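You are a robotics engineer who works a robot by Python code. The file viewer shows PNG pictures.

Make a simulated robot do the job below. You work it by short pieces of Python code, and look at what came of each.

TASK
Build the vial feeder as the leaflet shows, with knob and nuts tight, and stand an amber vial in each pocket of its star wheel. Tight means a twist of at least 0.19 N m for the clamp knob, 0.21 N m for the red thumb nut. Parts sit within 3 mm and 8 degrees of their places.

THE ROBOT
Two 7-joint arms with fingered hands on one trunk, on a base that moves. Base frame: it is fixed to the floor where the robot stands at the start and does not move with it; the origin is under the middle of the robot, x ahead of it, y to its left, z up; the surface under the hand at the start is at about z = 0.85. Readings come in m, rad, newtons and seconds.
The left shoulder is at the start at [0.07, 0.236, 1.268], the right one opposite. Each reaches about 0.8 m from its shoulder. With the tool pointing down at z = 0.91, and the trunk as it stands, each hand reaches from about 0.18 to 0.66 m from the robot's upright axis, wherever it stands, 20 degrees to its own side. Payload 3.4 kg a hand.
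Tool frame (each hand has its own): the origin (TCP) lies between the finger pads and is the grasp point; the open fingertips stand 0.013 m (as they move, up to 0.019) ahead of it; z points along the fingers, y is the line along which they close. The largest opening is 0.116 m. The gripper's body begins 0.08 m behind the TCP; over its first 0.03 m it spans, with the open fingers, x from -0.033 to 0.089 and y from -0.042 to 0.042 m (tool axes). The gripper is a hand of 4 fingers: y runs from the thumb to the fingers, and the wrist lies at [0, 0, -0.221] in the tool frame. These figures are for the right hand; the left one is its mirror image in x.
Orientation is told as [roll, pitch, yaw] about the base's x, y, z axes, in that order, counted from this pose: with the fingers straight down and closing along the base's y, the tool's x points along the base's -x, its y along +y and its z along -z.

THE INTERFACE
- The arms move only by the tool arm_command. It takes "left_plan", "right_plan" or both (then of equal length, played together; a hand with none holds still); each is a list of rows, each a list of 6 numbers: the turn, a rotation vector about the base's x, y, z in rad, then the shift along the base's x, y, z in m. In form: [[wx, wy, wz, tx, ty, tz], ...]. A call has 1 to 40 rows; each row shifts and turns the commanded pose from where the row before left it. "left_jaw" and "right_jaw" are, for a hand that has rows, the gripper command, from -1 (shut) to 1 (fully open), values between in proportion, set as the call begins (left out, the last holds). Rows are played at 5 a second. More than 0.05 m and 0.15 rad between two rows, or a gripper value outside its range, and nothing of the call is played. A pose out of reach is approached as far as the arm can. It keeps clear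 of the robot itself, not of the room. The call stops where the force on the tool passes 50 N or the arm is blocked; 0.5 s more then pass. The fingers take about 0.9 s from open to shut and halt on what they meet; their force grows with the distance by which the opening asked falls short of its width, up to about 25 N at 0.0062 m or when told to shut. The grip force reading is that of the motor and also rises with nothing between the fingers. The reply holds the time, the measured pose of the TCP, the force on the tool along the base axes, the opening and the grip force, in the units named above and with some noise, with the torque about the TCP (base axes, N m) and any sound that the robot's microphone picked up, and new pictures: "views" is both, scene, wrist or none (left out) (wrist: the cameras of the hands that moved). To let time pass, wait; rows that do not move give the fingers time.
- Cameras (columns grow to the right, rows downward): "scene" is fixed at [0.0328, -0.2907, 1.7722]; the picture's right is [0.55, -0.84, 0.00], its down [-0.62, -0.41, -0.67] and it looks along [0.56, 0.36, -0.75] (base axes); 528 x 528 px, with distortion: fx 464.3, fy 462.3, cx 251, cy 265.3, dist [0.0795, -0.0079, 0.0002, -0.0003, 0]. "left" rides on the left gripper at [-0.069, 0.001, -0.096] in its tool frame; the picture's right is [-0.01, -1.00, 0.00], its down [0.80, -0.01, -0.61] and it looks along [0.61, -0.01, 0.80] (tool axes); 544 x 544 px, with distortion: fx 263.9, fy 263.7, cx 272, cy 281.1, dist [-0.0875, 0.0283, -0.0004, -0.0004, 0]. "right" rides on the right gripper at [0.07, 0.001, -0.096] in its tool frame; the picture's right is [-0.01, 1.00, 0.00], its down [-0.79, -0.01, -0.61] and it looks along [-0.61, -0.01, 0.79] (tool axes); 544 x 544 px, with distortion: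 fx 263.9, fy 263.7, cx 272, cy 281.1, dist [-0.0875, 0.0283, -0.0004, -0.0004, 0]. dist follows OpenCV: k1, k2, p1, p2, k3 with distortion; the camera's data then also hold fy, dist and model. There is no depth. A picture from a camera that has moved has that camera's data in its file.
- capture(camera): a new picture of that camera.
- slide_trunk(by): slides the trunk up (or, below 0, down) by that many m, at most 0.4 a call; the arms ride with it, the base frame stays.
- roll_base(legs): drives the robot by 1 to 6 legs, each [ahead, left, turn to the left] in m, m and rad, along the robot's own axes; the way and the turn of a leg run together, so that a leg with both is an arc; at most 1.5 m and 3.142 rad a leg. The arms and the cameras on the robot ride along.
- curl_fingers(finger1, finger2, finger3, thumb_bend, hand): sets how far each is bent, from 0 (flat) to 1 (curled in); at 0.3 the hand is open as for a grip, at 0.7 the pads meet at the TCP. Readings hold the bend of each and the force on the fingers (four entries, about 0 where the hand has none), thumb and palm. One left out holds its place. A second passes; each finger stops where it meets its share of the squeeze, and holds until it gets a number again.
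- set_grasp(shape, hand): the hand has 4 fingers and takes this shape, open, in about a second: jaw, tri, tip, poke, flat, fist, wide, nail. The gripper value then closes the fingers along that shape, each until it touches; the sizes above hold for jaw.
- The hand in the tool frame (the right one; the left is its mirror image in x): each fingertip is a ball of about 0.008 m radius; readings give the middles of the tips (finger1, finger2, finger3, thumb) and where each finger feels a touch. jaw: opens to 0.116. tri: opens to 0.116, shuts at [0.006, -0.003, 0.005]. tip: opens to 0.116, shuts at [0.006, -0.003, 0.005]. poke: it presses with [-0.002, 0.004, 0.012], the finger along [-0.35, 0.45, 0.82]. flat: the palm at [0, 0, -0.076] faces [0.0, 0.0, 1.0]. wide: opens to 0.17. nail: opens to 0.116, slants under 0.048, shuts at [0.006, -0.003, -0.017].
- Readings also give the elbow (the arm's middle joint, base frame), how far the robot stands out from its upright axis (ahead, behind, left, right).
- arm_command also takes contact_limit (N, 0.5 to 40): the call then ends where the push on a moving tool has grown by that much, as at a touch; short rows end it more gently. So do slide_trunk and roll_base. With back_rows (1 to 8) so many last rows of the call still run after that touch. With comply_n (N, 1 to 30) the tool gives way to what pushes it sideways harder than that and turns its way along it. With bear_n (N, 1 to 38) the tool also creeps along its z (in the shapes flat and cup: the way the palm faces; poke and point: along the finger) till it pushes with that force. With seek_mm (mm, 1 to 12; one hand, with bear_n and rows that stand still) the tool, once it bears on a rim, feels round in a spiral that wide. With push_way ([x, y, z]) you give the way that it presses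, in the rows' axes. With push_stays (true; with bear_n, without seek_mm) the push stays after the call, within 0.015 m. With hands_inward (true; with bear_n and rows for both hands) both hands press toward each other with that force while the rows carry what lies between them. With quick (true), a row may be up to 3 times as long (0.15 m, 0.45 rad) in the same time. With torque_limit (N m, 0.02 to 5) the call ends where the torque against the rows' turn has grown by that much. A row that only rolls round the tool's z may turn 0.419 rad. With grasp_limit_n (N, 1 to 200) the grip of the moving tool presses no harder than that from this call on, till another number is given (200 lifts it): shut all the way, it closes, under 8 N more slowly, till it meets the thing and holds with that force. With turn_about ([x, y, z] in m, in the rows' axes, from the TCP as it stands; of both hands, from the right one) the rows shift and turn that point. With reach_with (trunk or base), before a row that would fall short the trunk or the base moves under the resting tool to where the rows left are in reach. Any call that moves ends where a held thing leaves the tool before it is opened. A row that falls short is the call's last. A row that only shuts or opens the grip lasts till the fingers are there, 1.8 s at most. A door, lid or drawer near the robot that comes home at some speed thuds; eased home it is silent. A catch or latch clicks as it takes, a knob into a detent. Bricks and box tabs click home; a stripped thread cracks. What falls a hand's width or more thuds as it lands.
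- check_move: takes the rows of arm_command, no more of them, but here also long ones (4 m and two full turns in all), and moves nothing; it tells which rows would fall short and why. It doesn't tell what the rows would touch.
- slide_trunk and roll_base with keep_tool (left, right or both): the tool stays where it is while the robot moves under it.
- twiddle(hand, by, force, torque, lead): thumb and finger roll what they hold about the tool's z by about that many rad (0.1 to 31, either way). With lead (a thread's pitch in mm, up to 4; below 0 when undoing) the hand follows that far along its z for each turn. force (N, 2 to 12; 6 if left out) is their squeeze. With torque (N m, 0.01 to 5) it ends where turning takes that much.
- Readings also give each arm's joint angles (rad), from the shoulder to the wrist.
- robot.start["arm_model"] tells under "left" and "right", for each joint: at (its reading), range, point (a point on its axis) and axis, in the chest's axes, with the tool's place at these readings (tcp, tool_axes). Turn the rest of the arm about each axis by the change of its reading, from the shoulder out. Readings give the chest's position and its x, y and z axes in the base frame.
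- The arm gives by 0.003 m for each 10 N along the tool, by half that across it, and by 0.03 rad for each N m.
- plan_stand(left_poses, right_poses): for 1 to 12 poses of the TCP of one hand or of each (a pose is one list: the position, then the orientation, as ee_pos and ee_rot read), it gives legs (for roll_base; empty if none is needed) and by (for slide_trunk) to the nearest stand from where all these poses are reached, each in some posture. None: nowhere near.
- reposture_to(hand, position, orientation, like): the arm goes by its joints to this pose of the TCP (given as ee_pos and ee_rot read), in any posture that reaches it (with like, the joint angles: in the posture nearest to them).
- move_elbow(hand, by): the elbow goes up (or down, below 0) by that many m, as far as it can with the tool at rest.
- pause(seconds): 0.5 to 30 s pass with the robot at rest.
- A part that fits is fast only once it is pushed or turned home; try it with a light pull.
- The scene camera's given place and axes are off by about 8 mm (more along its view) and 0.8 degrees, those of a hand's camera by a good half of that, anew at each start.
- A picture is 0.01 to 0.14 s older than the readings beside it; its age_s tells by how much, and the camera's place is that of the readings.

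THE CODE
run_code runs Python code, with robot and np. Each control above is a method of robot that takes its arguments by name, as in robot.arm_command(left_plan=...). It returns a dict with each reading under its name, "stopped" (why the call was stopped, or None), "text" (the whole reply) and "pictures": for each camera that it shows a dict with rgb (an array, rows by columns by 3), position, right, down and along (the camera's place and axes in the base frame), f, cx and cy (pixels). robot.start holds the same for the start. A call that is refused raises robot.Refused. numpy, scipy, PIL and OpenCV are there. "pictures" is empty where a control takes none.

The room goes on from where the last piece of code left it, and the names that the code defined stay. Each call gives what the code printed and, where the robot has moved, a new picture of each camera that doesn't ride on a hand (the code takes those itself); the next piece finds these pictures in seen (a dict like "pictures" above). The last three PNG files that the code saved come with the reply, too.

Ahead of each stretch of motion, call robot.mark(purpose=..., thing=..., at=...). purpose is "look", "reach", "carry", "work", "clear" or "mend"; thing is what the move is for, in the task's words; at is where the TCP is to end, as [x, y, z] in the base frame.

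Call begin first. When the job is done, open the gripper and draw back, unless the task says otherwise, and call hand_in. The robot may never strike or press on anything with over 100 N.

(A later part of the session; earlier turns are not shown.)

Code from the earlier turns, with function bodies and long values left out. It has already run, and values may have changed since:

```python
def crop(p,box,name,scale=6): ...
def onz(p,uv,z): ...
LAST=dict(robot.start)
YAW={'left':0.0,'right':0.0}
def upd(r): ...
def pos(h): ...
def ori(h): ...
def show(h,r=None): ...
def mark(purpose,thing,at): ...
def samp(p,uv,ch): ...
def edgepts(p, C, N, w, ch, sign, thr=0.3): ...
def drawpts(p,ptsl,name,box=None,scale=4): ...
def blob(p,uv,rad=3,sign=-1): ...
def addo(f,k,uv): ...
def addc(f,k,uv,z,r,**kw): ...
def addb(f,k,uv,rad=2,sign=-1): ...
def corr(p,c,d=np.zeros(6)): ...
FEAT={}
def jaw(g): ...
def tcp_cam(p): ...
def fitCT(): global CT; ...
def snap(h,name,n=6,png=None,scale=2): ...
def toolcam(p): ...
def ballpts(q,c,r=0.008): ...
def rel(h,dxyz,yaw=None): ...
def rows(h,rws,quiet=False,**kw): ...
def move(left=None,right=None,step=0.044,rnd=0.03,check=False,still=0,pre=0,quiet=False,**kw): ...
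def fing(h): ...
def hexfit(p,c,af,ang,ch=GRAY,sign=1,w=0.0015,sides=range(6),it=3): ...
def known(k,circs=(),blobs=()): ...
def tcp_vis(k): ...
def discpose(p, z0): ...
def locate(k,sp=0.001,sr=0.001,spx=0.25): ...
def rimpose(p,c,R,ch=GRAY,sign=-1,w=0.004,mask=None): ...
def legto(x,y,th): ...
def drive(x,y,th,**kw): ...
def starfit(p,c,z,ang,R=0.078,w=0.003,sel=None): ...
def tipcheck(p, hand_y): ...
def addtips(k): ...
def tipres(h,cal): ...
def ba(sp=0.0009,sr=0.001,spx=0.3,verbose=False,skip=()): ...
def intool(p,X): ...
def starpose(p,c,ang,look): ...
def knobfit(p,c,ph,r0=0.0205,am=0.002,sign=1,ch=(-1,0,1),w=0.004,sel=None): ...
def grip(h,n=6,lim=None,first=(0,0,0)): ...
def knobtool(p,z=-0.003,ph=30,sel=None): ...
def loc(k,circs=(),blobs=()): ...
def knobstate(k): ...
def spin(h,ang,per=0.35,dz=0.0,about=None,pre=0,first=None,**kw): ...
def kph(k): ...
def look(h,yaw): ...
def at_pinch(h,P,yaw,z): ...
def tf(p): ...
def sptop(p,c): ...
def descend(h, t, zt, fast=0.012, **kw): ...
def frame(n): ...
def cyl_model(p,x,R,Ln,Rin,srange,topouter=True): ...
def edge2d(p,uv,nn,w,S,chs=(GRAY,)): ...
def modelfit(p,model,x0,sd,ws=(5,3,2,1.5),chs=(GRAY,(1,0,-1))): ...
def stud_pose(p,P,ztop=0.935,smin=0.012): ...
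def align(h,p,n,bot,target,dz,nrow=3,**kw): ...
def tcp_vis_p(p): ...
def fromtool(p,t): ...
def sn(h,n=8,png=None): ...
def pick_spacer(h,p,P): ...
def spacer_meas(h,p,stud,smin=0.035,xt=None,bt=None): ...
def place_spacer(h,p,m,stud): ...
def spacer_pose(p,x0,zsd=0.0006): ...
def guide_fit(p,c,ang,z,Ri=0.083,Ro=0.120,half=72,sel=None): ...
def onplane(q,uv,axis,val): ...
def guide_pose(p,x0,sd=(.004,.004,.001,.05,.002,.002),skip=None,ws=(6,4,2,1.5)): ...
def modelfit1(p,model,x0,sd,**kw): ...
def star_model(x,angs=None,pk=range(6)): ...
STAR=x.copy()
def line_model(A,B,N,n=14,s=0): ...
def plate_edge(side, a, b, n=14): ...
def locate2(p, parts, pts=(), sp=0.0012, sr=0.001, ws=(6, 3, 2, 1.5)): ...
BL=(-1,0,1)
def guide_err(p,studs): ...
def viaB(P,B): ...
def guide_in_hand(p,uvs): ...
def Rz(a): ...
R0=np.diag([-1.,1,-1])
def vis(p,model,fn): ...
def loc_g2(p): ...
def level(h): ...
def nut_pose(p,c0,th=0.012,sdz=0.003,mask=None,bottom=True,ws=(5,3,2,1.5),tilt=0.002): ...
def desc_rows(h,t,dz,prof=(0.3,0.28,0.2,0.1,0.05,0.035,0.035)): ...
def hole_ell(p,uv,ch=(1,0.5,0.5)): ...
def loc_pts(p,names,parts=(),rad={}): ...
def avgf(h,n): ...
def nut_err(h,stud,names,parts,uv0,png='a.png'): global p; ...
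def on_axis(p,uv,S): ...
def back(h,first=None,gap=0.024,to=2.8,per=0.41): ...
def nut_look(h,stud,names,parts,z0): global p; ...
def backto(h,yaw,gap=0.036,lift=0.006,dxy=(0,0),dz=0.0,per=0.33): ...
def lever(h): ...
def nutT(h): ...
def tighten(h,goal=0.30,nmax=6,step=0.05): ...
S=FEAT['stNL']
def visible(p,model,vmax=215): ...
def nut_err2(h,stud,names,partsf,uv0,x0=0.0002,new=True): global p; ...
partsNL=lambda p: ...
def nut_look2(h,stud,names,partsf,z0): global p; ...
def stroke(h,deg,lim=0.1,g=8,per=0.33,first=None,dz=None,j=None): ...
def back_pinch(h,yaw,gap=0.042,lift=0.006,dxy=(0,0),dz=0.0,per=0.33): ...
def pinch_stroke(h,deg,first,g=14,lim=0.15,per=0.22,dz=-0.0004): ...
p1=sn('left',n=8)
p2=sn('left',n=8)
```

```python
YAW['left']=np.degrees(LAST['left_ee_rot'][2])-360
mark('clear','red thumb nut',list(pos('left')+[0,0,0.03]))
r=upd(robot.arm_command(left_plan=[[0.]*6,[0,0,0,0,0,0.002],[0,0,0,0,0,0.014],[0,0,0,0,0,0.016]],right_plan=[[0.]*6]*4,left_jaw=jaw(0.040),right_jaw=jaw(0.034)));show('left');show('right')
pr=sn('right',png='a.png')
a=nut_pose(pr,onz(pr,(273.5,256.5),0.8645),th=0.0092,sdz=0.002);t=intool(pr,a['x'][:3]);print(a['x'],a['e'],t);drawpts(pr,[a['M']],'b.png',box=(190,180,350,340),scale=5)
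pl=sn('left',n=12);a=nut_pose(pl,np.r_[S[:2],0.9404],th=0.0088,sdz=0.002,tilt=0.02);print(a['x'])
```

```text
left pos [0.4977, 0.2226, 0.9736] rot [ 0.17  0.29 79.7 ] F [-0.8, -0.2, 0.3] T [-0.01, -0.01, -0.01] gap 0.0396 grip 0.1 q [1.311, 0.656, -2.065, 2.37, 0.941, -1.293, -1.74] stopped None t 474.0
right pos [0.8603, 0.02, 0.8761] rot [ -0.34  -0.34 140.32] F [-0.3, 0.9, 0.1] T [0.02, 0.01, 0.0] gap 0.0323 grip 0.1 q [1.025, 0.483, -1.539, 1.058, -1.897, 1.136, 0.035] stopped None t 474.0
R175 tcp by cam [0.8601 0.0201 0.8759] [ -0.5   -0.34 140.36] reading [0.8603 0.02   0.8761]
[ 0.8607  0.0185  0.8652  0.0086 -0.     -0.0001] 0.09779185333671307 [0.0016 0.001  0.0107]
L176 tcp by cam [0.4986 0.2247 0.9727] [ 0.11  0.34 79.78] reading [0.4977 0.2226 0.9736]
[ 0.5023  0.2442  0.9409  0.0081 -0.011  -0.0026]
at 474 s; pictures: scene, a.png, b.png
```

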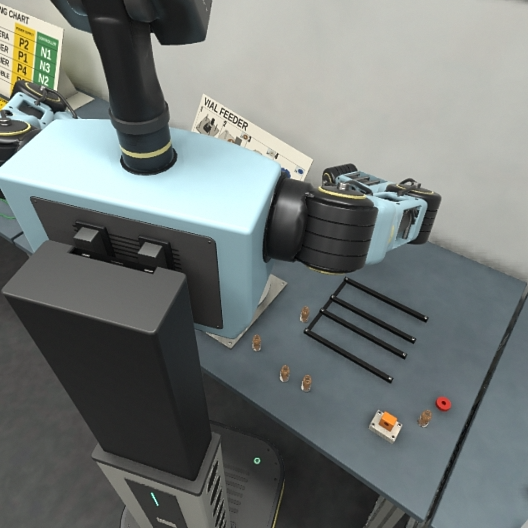

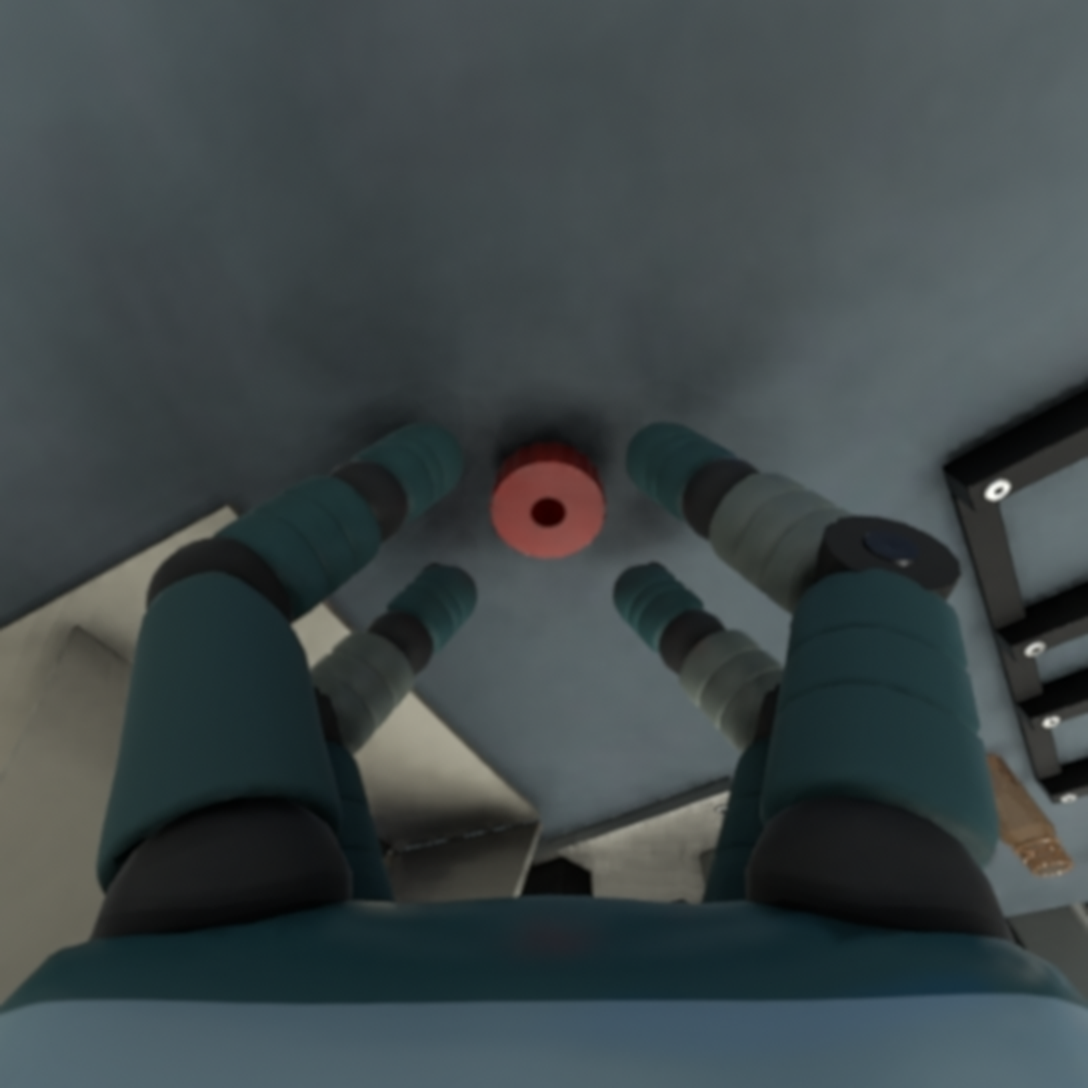

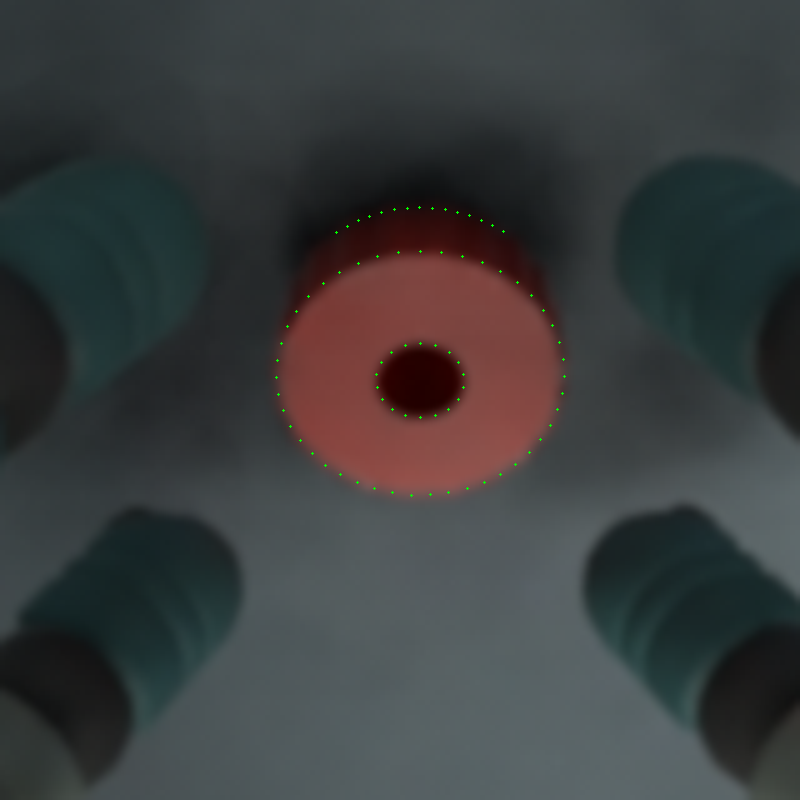

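```python
mark('mend','red thumb nut',[0.8607,0.0185,0.864])
r=rows('right',desc_rows('right',[t[0]*0.8,t[1]*0.8],0.0118,prof=(0.4,0.3,0.2,0.1)),contact_limit=2);fing('right')
pr=sn('right');a=nut_pose(pr,onz(pr,(272,273),0.8645),th=0.0092,sdz=0.003);t=intool(pr,a['x'][:3]);print(a['x'],a['e'],t)
if abs(t[0])<0.002 and abs(t[1])<0.002 and t[2]<0.001:
    r=rows('right',[[0,0,0.0003]]+[[0,0,0]]*4,jaw=jaw(0.001),grasp_limit_n=8);fing('right')
    mark('carry','red thumb nut',list(FEAT['stFR'][:2])+[0.945])
    r=rows('right',[[0,0,0.003],[0,0,0.007]]);fing('right')
    p=sn('right');crop(p,(190,200,350,340),'a.png',6);print(hole_ell(p,(272,274),(1,0,0)))
```

```text
right pos [0.8591, 0.0182, 0.8646] rot [ -0.23  -0.34 140.32] F [0.1, -0.7, -0.1] T [-0.01, -0.01, 0.0] gap 0.0324 grip 0.1 q [1.007, 0.463, -1.541, 1.011, -1.895, 1.114, 0.012] stopped None t 475.2
  > right joints allow a turn about the tool's z of: [3.142, -2.967]
  > stops so far: 1, the hardest at 54 N
right tips [[0.0187, 0.025, 0.0046], [-0.0185, 0.0244, 0.004], [-0.0193, -0.0241, 0.0052], [0.0197, -0.0252, 0.0049]] f [0.0, 0.0, 0.1, 0.0, 0.0, 0.0]
R177 tcp by cam [0.8592 0.0173 0.8656] [ -0.25  -0.36 140.3 ] reading [0.8591 0.0182 0.8646]
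[ 0.8597  0.0172  0.8658  0.0089 -0.0006  0.0004] 0.1062913196981264 [ 0.0004 -0.0003 -0.0003]
right pos [0.8589, 0.0183, 0.8645] rot [ -0.34  -0.34 140.32] F [-0.3, 0.2, 0.4] T [-0.01, 0.0, 0.01] gap 0.0 grip 7.7 q [1.007, 0.463, -1.541, 1.012, -1.897, 1.112, 0.014] stopped None t 477.1
  > right joints allow a turn about the tool's z of: [3.142, -2.967]
  > stops so far: 1, the hardest at 54 N
right tips [[0.0196, 0.0061, 0.0033], [-0.0183, 0.0063, 0.003], [-0.0188, -0.0058, 0.0028], [0.0183, -0.0039, 0.0039]] f [0.0, 5.1, 7.1, 0.1, 0.1, 0.0]
right pos [0.8581, 0.0177, 0.8753] rot [ -0.34  -0.34 140.32] F [0.0, 0.1, 0.3] T [0.02, 0.01, 0.01] gap 0.0 grip 8.2 q [1.023, 0.487, -1.539, 1.059, -1.897, 1.134, 0.035] stopped None t 478.0
  > right joints allow a turn about the tool's z of: [2.967, -2.967]
  > stops so far: 1, the hardest at 54 N
right tips [[0.0196, 0.0061, 0.0033], [-0.0183, 0.0063, 0.003], [-0.0188, -0.0058, 0.0028], [0.0183, -0.0039, 0.0039]] f [0.1, 0.0, 0.0, 0.0, 0.0, 0.1]
R178 tcp by cam [0.8606 0.0176 0.8754] [ -0.4   -0.38 140.31] reading [0.8581 0.0177 0.8753]
(array([276.5349, 273.5223]), array([9.3274, 7.6658]), 89.93429565429688)
at 478 s; pictures: scene, a.png
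```

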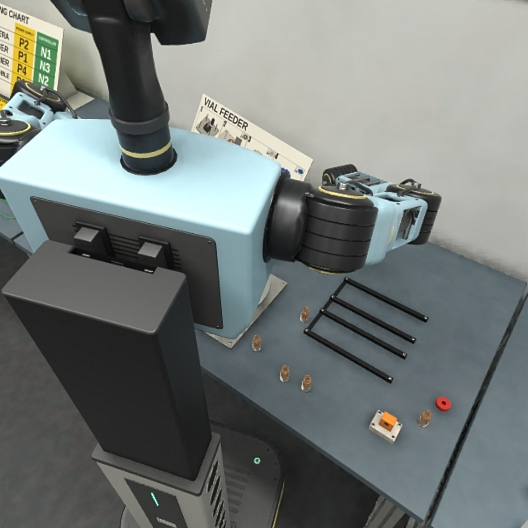

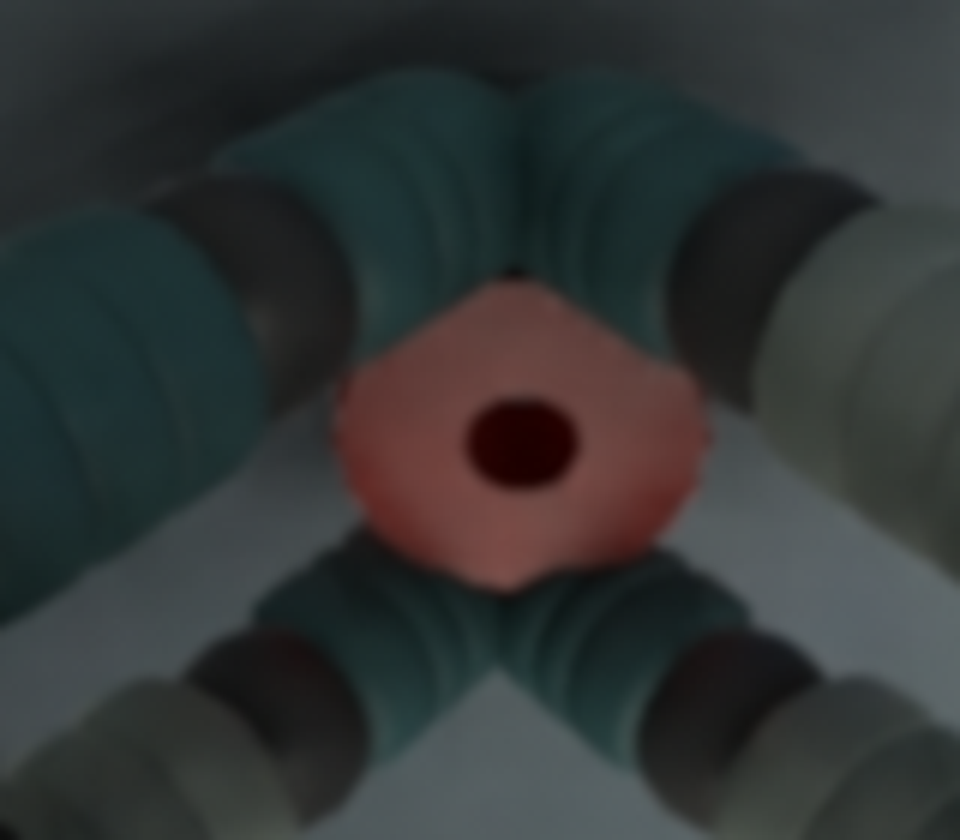

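```python
S=FEAT['stFR'];nt=np.array([0,0.0022,0]);T=S-Rz(312)@R0@nt
V1=np.array([0.617,0.35,0.895]);wl=at_pinch('left',V1,-92,0.965)
mark('carry','red thumb nut',[T[0],T[1],0.945])
move(right=[[0.83,0.01,0.945,148],[0.72,0.02,0.968,188],[0.655,0.07,0.97,272],[T[0],T[1],0.966,312],[T[0],T[1],0.952,312]],left=[[0.52,0.27,0.995,-235],[0.60,0.36,0.985,-120],wl],rnd=0.025,still=1)
p=sn('right',n=12,png='a.png');fing('right');pl=sn('left',n=12,png='b.png')
```

```text
left pos [0.6176, 0.3704, 0.963] rot [  0.11  -0.11 -92.07] F [-0.2, -0.1, 0.4] T [-0.02, -0.01, -0.01] gap 0.0396 grip 0.1 q [1.112, 0.983, -1.632, 1.981, 1.143, -1.274, 0.757] stopped None t 484.1
right pos [0.6501, 0.0822, 0.9526] rot [ -0.06   0.   -48.07] F [-0.2, -0.4, -0.1] T [0.02, -0.04, -0.01] gap 0.0 grip 8.0 q [1.297, 0.56, -1.92, 1.977, -2.0, 1.229, -2.061] stopped None t 484.1
  > left joints allow a turn about the tool's z of: [3.84, -2.269]
  > right joints allow a turn about the tool's z of: [5.76, -1.047]
  > stops so far: 1, the hardest at 54 N
R179 tcp by cam [0.6509 0.0822 0.9514] [ -0.2    0.03 -48.15] reading [0.6501 0.0822 0.9526]
right tips [[0.0196, 0.0061, 0.0033], [-0.0183, 0.0063, 0.003], [-0.0196, -0.0042, 0.0027], [0.0183, -0.0039, 0.0039]] f [0.0, 0.0, 0.0, 0.0, 0.0, 0.1]
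L180 tcp by cam [0.6195 0.369  0.9643] [  0.12  -0.1  -92.15] reading [0.6176 0.3704 0.963 ]
at 484 s; pictures: scene, a.png, b.png
```

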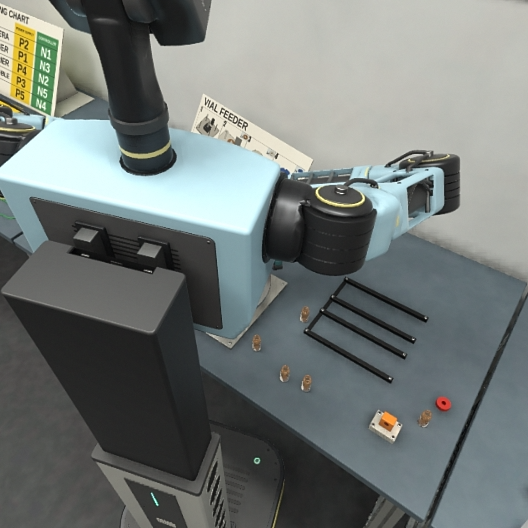

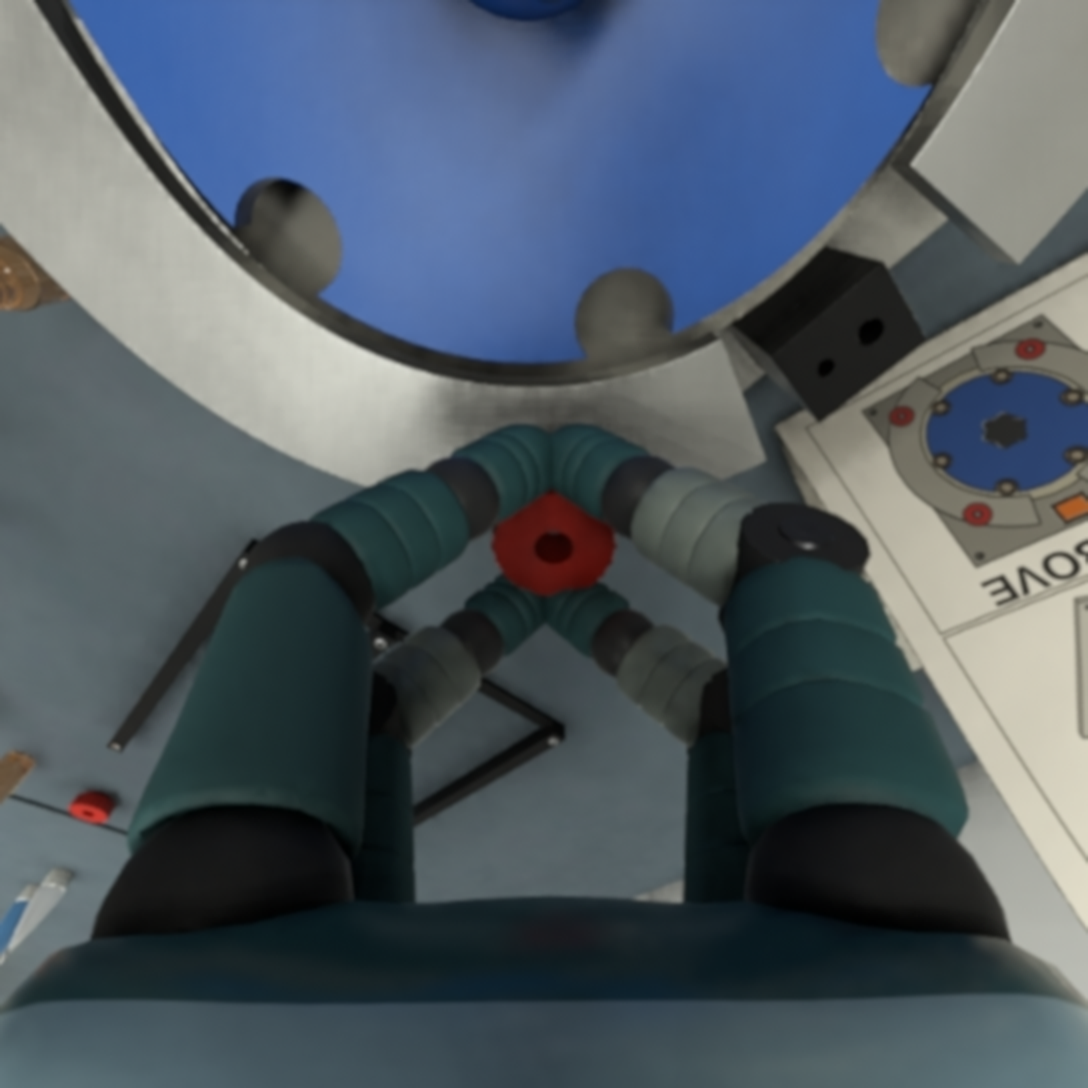

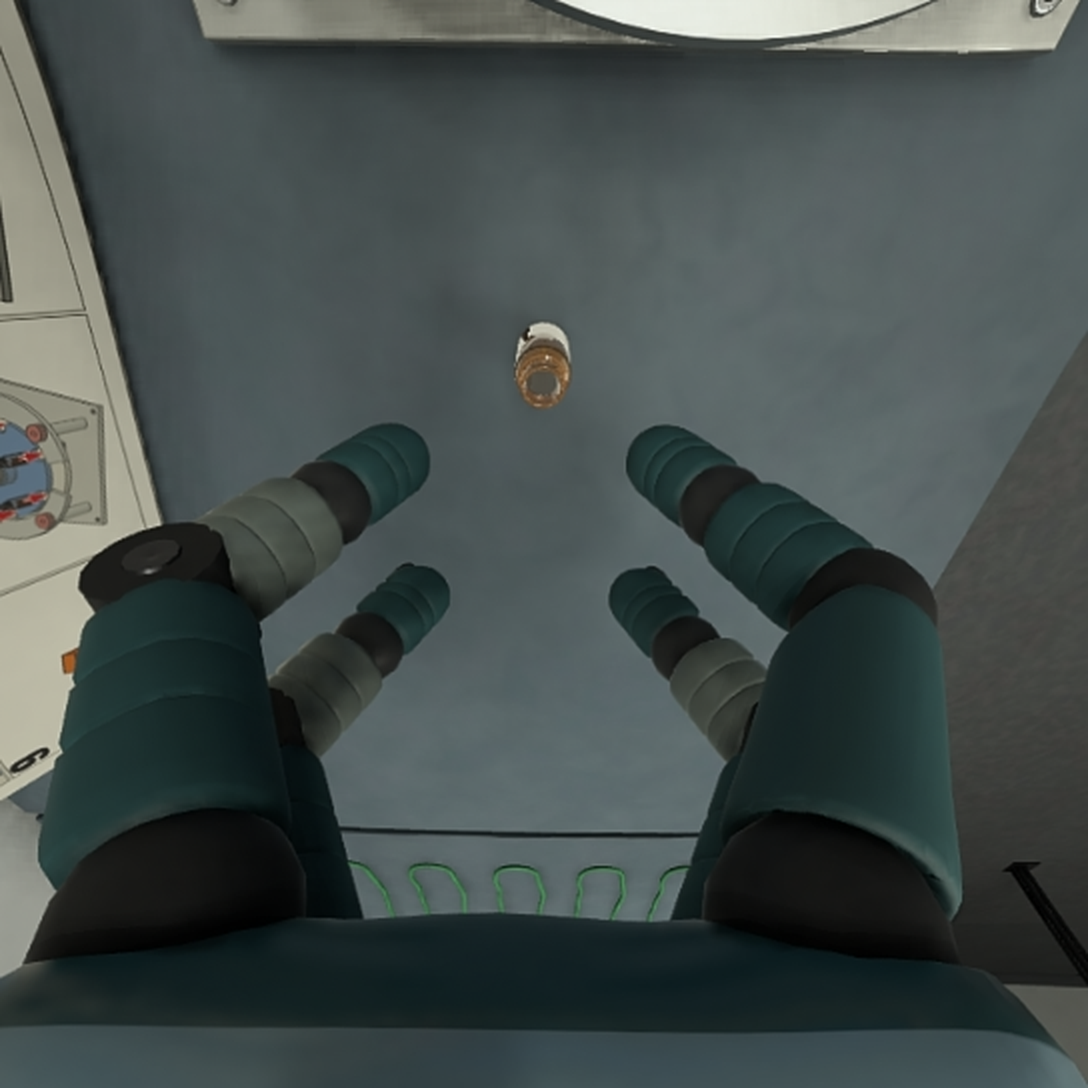

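```python
partsFR=lambda p:[(visible(p,star_model(STAR,(310,75),pk=[3,4,5])),BL)]
e=nut_err2('right','stFR',['phB','phS'],partsFR,(276.5,273.5),x0=-0.0002,new=False)
```

```text
locate2 [-0.62 -0.37  1.73  0.06 -0.09  0.44] n 69 res 0.08 [ 0.   1.1 -0.1  0.8] tcp [0.6503 0.0819 0.9531]
hole [276.3615 273.4084] [9.5708 7.8497] view 34.9 90 [-0.0002  0.0021 -0.0013] err [-0.0033  0.0003 -0.0195]
at 484 s; pictures: a.png
```

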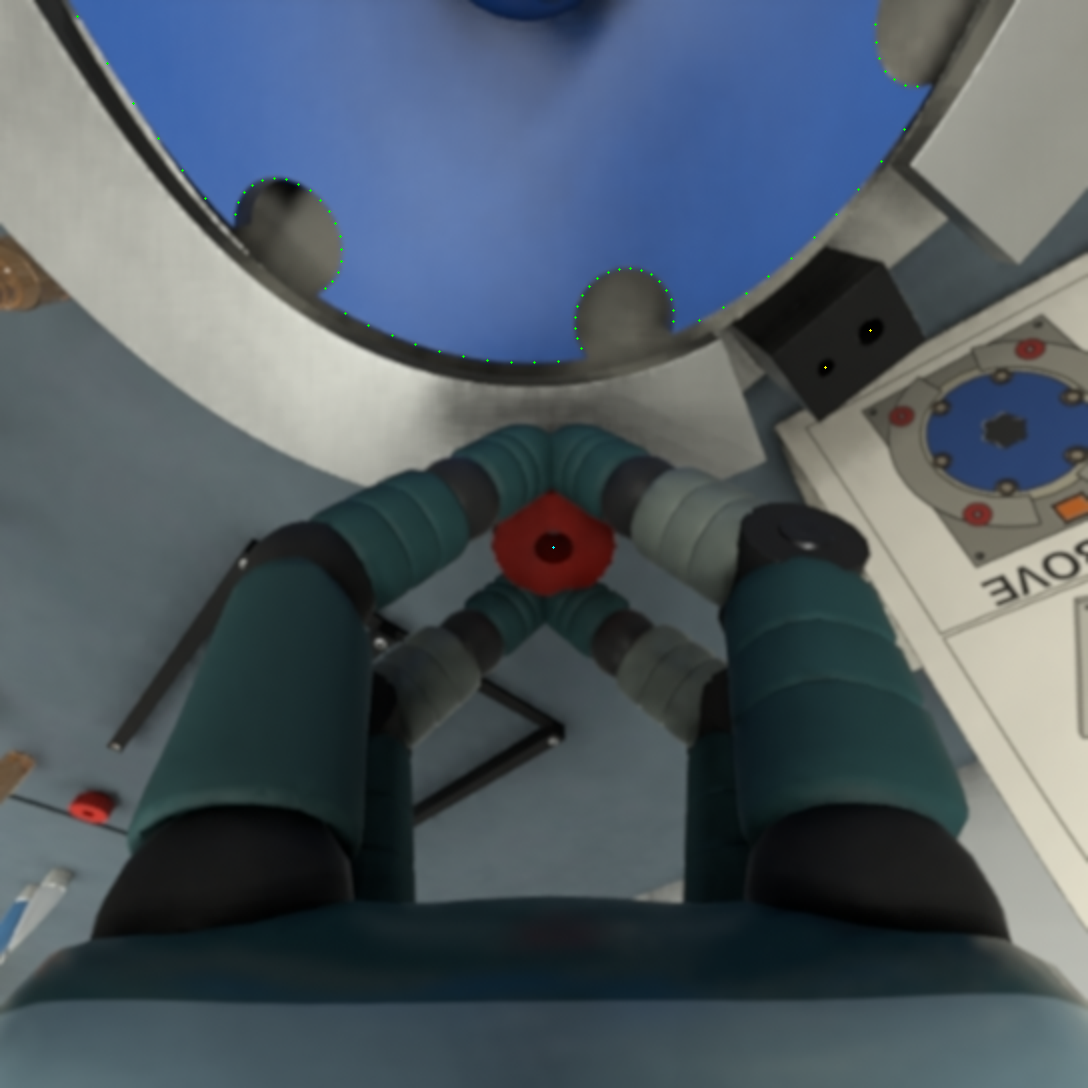

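```python
r=rows('right',[[-0.002,0.0003,-0.002],[-0.0008,0,-0.0012]])
e=nut_err2('right','stFR',['phB','phS'],partsFR,(276.5,273.5),x0=-0.0002)
```

```text
right pos [0.6466, 0.0821, 0.9484] rot [ -0.06   0.   -48.07] F [-0.2, 0.2, -0.8] T [-0.01, 0.0, 0.0] gap 0.0 grip 8.0 q [1.288, 0.557, -1.925, 1.977, -2.012, 1.225, -2.053] stopped None t 484.9
  > right joints allow a turn about the tool's z of: [5.76, -1.047]
  > stops so far: 1, the hardest at 54 N
R181 tcp by cam [0.6466 0.0813 0.9506] [ -0.28   0.06 -48.1 ] reading [0.6466 0.0821 0.9484]
locate2 [ 0.88  0.51 -1.03  0.24 -0.28 -0.53] n 70 res 0.07 [ 0.1  1.1 -0.2  0.8] tcp [0.6475 0.0818 0.9495]
hole [276.3865 273.4225] [9.5685 7.8942] view 34.4 90 [-0.0002  0.0021 -0.0013] err [-0.0005  0.0003 -0.016 ]
at 485 s; pictures: scene, a.png
```

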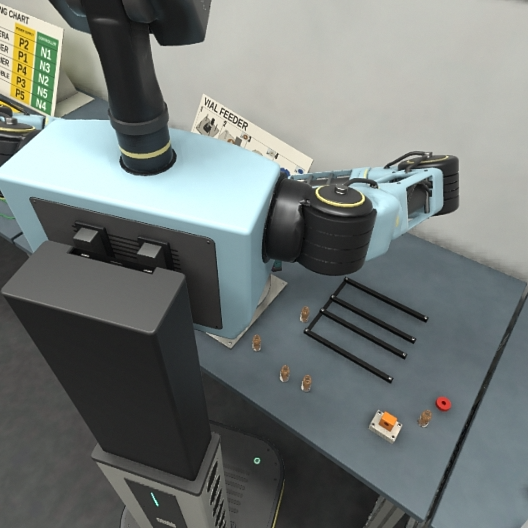

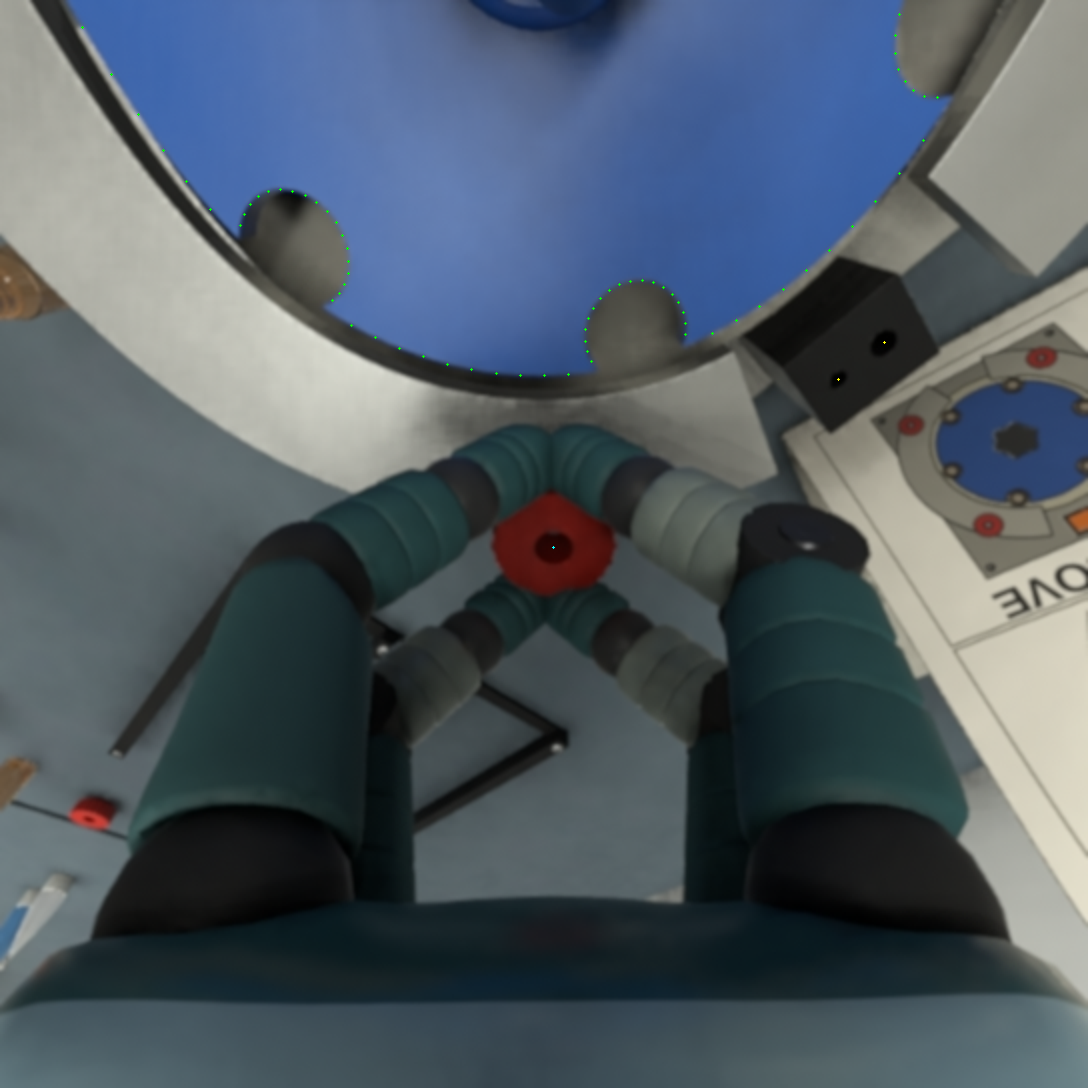

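```python
r=rows('right',[[-0.0003,0.0003,-0.0012],[0,0,-0.0015],[0,0,-0.002],[0,0,-0.0015]],contact_limit=2)
e=nut_err2('right','stFR',['phB','phS'],partsFR,(276.5,273.5),x0=-0.0002);fing('right');crop(p,(236,233,316,313),'a.png',8)
```

```text
right pos [0.645, 0.0822, 0.9429] rot [ -0.06   0.11 -48.07] F [-0.6, 0.0, -0.4] T [0.02, -0.04, -0.02] gap 0.0 grip 7.6 q [1.278, 0.55, -1.932, 1.965, -2.023, 1.216, -2.053] stopped stopped in row 4 (right hand): the force on the tool changed by as much as was asked; the commanded pose now lies on the row's line, as far along as the tool got t 486.6
  > right joints allow a turn about the tool's z of: [5.76, -1.047]
  > stops so far: 1, the hardest at 54 N
  > stopped in row 4 (right hand): the force on the tool changed by as much as was asked; the commanded pose now lies on the row's line, as far along as the tool got
R182 tcp by cam [0.6469 0.0825 0.9441] [ -0.19   0.14 -48.01] reading [0.645  0.0822 0.9429]
locate2 [-0.48 -0.44 -0.3  -0.1   0.11 -1.6 ] n 70 res 0.05 [-0.1  1.1  0.1  0.9] tcp [0.6463 0.082  0.9438]
hole [277.7223 274.8713] [9.622  7.6946] view 36.9 89 [-0.0002  0.0027 -0.0024] err [ 0.0002 -0.0002 -0.0113]
right tips [[0.0185, 0.005, 0.0039], [-0.0196, 0.0068, 0.0033], [-0.0196, -0.0042, 0.0027], [0.0186, -0.0019, 0.0027]] f [9.1, 8.9, 0.1, 0.1, 2.6, 0.1]
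at 487 s; pictures: scene, a.png
```

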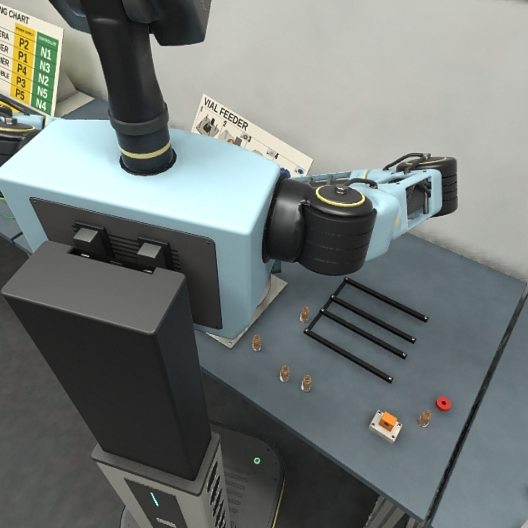

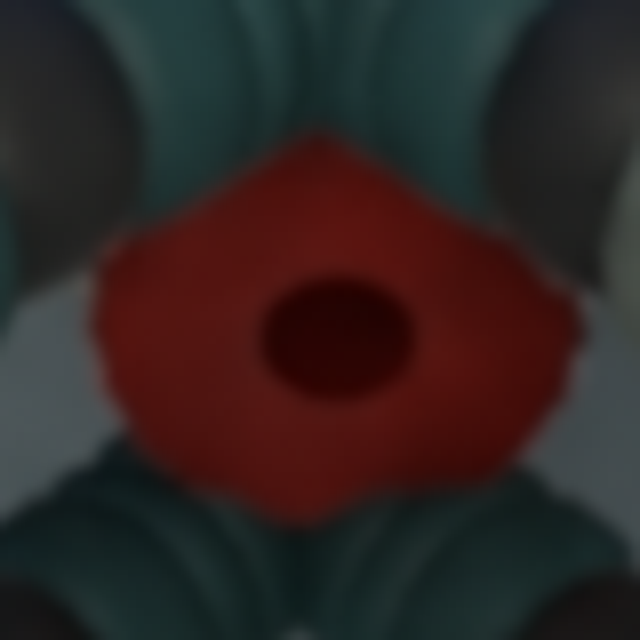

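```python
mark('work','red thumb nut',[S[0],S[1],0.941])
t0,R_=tcp_vis_p(p);ab=np.r_[(S-t0)[:2],0]*0.85;print(ab)
try: r=spin('right',-np.radians(295),per=0.33,about=ab,pre=2,bear_n=2.5,torque_limit=0.12)
except robot.Refused as ex:
    print(ex);r=spin('right',-np.radians(295),per=0.148,about=ab,pre=2,bear_n=2.5,torque_limit=0.12)
fing('right')
p=sn('right',n=12,png='a.png');crop(p,(236,233,316,313),'b.png',8)
```

```text
[0.002  0.0012 0.    ]
right pos [0.6485, 0.0825, 0.9425] rot [-0.06  0.   16.67] F [0.3, 0.3, 3.5] T [-0.01, -0.01, 0.0] gap 0.0 grip 6.8 q [0.463, 0.506, -1.079, 1.962, -2.494, 1.707, 2.69] stopped None t 490.9
  > right joints allow a turn about the tool's z of: [0.524, -6.109]
  > stops so far: 1, the hardest at 54 N
  turned -295.3
right tips [[0.0186, 0.0034, 0.0036], [-0.0196, 0.0068, 0.0033], [-0.019, -0.0054, 0.0039], [0.0187, -0.0025, 0.0021]] f [0.0, 0.0, 0.1, 0.1, 0.1, 0.1]
R183 tcp by cam [0.6492 0.0803 0.9422] [ 0.03  0.03 16.64] reading [0.6485 0.0825 0.9425]
at 491 s; pictures: scene, a.png, b.png
```

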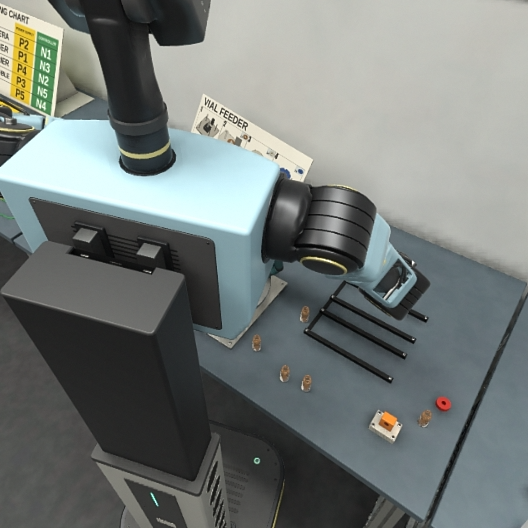

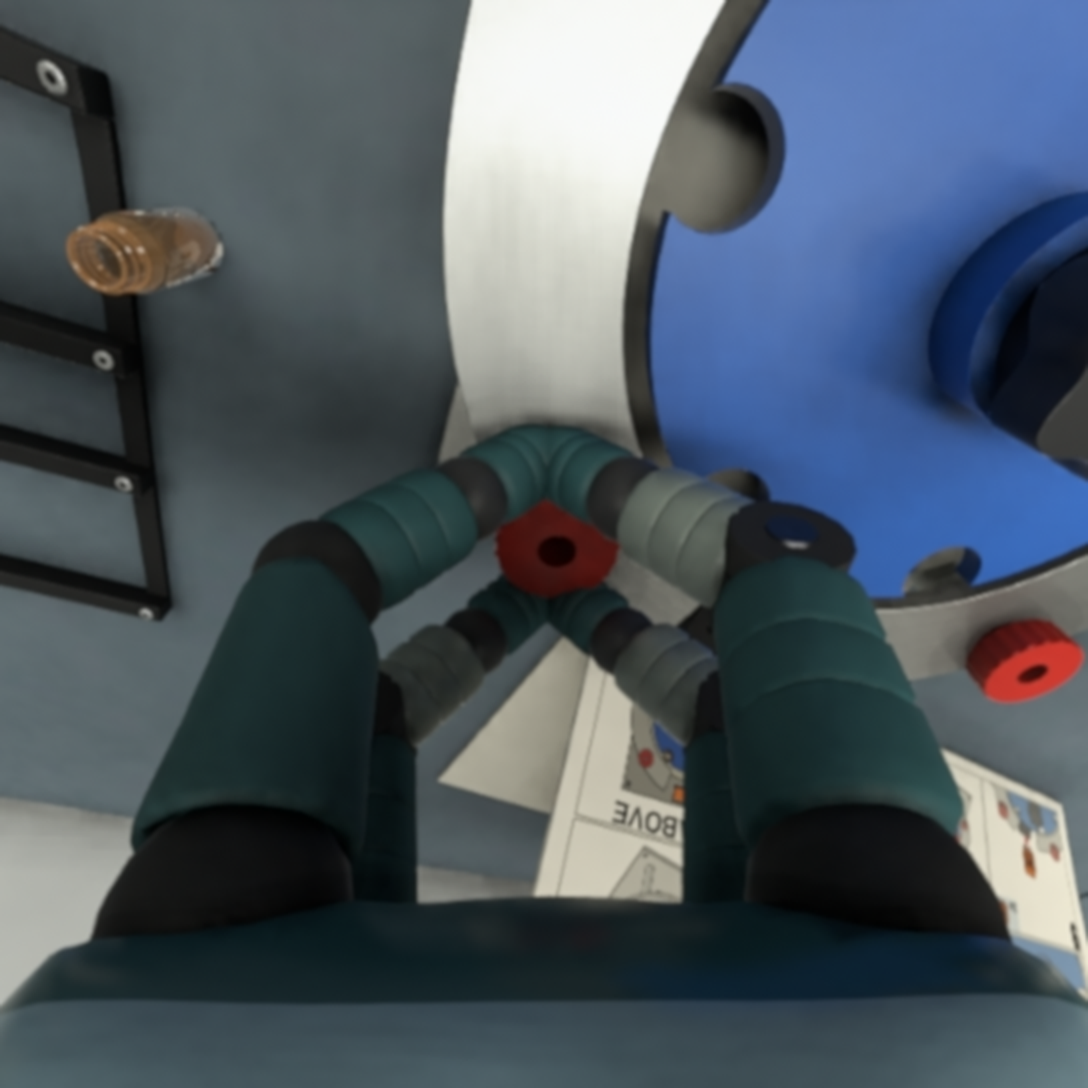

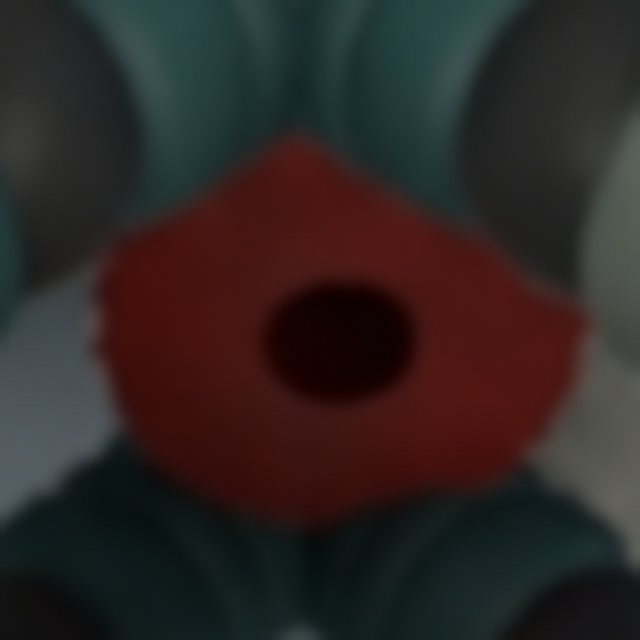

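```python
Y0=340;print(LAST['right_elbow'])
backto('right',Y0,dz=0.0015,dxy=(-0.0007,0.0023))
t=nut_look2('right','stFR',['phB','phS'],partsFR,0.945)
```

```text
[0.5828, -0.217, 1.1471]
right pos [0.6466, 0.0829, 0.9448] rot [ -0.11   0.06 -19.6 ] F [-0.1, 0.4, 1.0] T [0.01, 0.02, 0.02] gap 0.0356 grip 0.1 q [1.311, 0.534, -1.963, 1.963, -2.009, 1.192, -2.534] stopped None t 496.5
  > right joints allow a turn about the tool's z of: [6.283, -0.524]
  > stops so far: 1, the hardest at 54 N
R184 tcp by cam [0.6461 0.0828 0.9444] [ -0.12   0.14 -19.62] reading [0.6466 0.0829 0.9448]
locate2 [ 0.67  0.66 -0.37  0.24 -0.09 -0.91] n 65 res 0.07 [ -2.2   2.8  11.8 -14. ] tcp [0.6468 0.0834 0.944 ]
[ 0.649   0.0834  0.9444  0.009  -0.0039 -0.0192] e 0.12 tool [-0.0021  0.0007 -0.0004] on axis [0.6487 0.0835 0.9448]
at 497 s; pictures: scene, a.png, b.png
```

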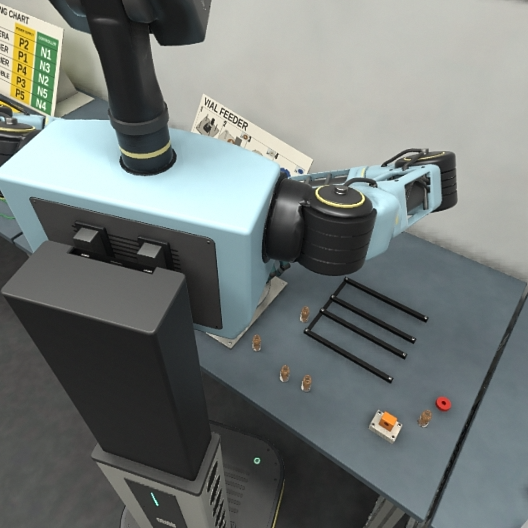

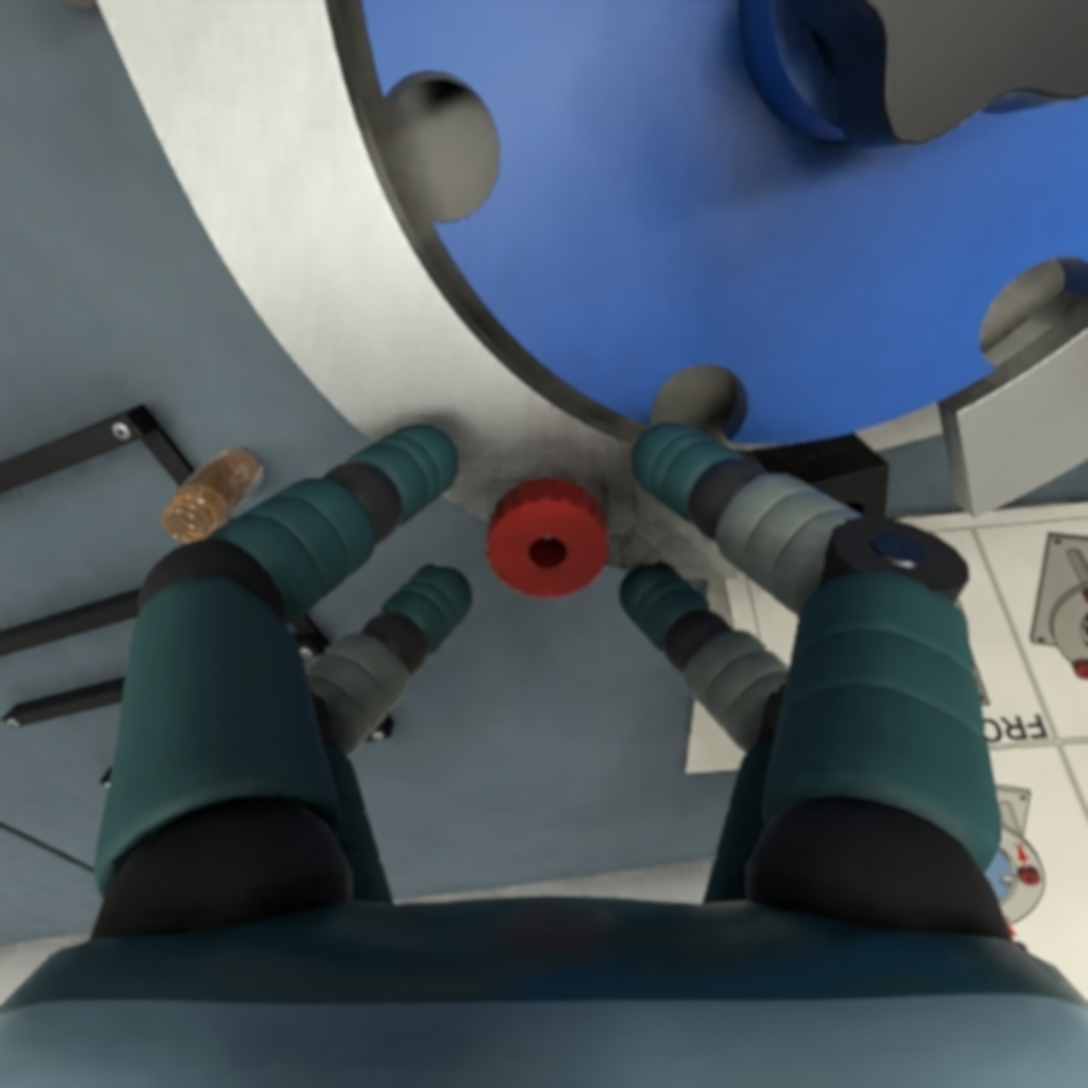

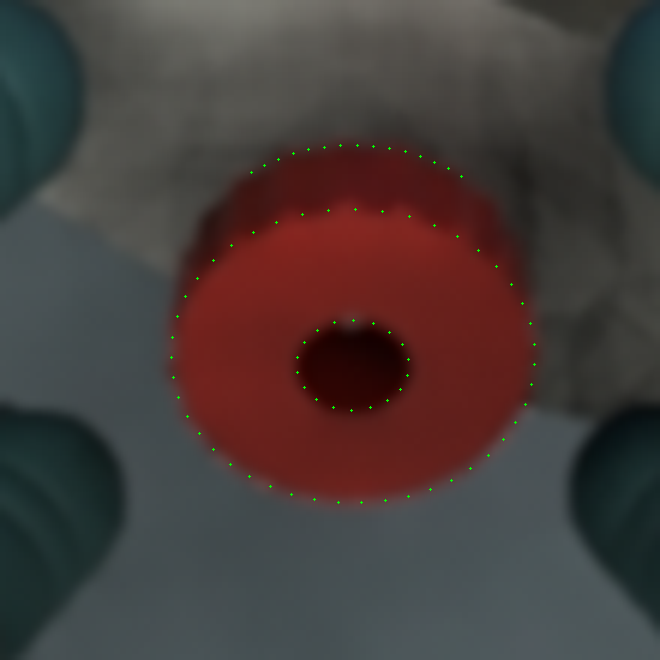

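```python
d=ori('right')@t
stroke('right',330,first=[0.8*d[0],0.8*d[1],0])
backto('right',Y0,dz=0.0003)
t=nut_look2('right','stFR',[],partsFR,0.9438)
d=ori('right')@t;z=tcp_vis_p(p)[0][2]
assert abs(t[0])<0.003 and abs(t[1])<0.003 and z>0.941
stroke('right',330,first=[0.6*d[0],0.6*d[1],0.9432-z])
backto('right',Y0,dz=0.0006)
t=nut_look2('right','stFR',[],partsFR,0.9427)
```

```text
right pos [0.6482, 0.0833, 0.9412] rot [ 0.11 -0.06  9.85] F [-2.6, 1.2, -0.2] T [0.01, 0.06, 0.05] gap 0.0001 grip 8.1 q [0.433, 0.483, -1.047, 1.951, -2.522, 1.724, 2.782] stopped None t 501.4
  > right joints allow a turn about the tool's z of: [0.524, -6.283]
  > stops so far: 1, the hardest at 54 N
  turned -330.5
right tips [[0.0188, 0.0068, 0.0042], [-0.0195, 0.0039, 0.0028], [-0.0196, -0.0029, 0.0033], [0.0189, -0.005, 0.0046]] f [12.2, 5.9, 5.2, 0.0, 10.6, 0.1]
right pos [0.6481, 0.0843, 0.9406] rot [ -0.06  -0.06 -19.37] F [0.0, 0.1, -0.4] T [-0.01, 0.04, -0.06] gap 0.0369 grip 0.2 q [1.299, 0.538, -1.955, 1.951, -2.011, 1.192, -2.553] stopped None t 507.2
  > right joints allow a turn about the tool's z of: [6.283, -0.524]
  > stops so far: 1, the hardest at 54 N
R185 tcp by cam [0.6491 0.0836 0.9409] [ -0.05   0.14 -19.4 ] reading [0.6481 0.0843 0.9406]
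locate2 [ 0.82 -0.51  0.98 -0.02 -0.05  0.13] n 64 res 0.07 [] tcp [0.6499 0.0831 0.9419]
[ 0.6487  0.0835  0.9437  0.0088  0.0037 -0.0248] e 0.10 tool [ 0.0013 -0.     -0.0019] on axis [0.6487 0.0835 0.9437]
right pos [0.6476, 0.0843, 0.9401] rot [ 0.    0.34 10.49] F [-0.8, 0.2, 2.3] T [0.0, 0.02, 0.04] gap 0.0003 grip 6.7 q [0.419, 0.471, -1.033, 1.944, -2.532, 1.73, 2.761] stopped None t 512.0
  > right joints allow a turn about the tool's z of: [0.524, -6.283]
  > stops so far: 1, the hardest at 54 N
  turned -330.1
right tips [[0.0187, 0.0053, 0.0044], [-0.0193, 0.0023, 0.0031], [-0.0188, -0.0049, 0.0025], [0.0201, -0.0016, 0.0039]] f [0.0, 6.2, 5.1, 0.0, 0.0, 0.0]
right pos [0.6488, 0.0845, 0.9414] rot [  0.    -0.06 -20.05] F [-1.0, 0.1, -0.6] T [-0.02, 0.0, 0.04] gap 0.0359 grip 0.1 q [1.295, 0.536, -1.951, 1.95, -2.016, 1.197, -2.539] stopped None t 517.8
  > right joints allow a turn about the tool's z of: [6.283, -0.524]
  > stops so far: 1, the hardest at 54 N
R186 tcp by cam [0.6492 0.0838 0.9415] [ -0.09  -0.08 -20.03] reading [0.6488 0.0845 0.9414]
locate2 [ 0.74 -0.01  0.57  0.21 -0.07  0.04] n 66 res 0.08 [] tcp [0.65   0.0838 0.9421]
[ 0.649   0.0834  0.9423  0.0089 -0.0126 -0.0218] e 0.10 tool [ 0.0008 -0.0007 -0.0002] on axis [0.6487 0.0835 0.9428]
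at 518 s; pictures: scene, a.png, b.png
```

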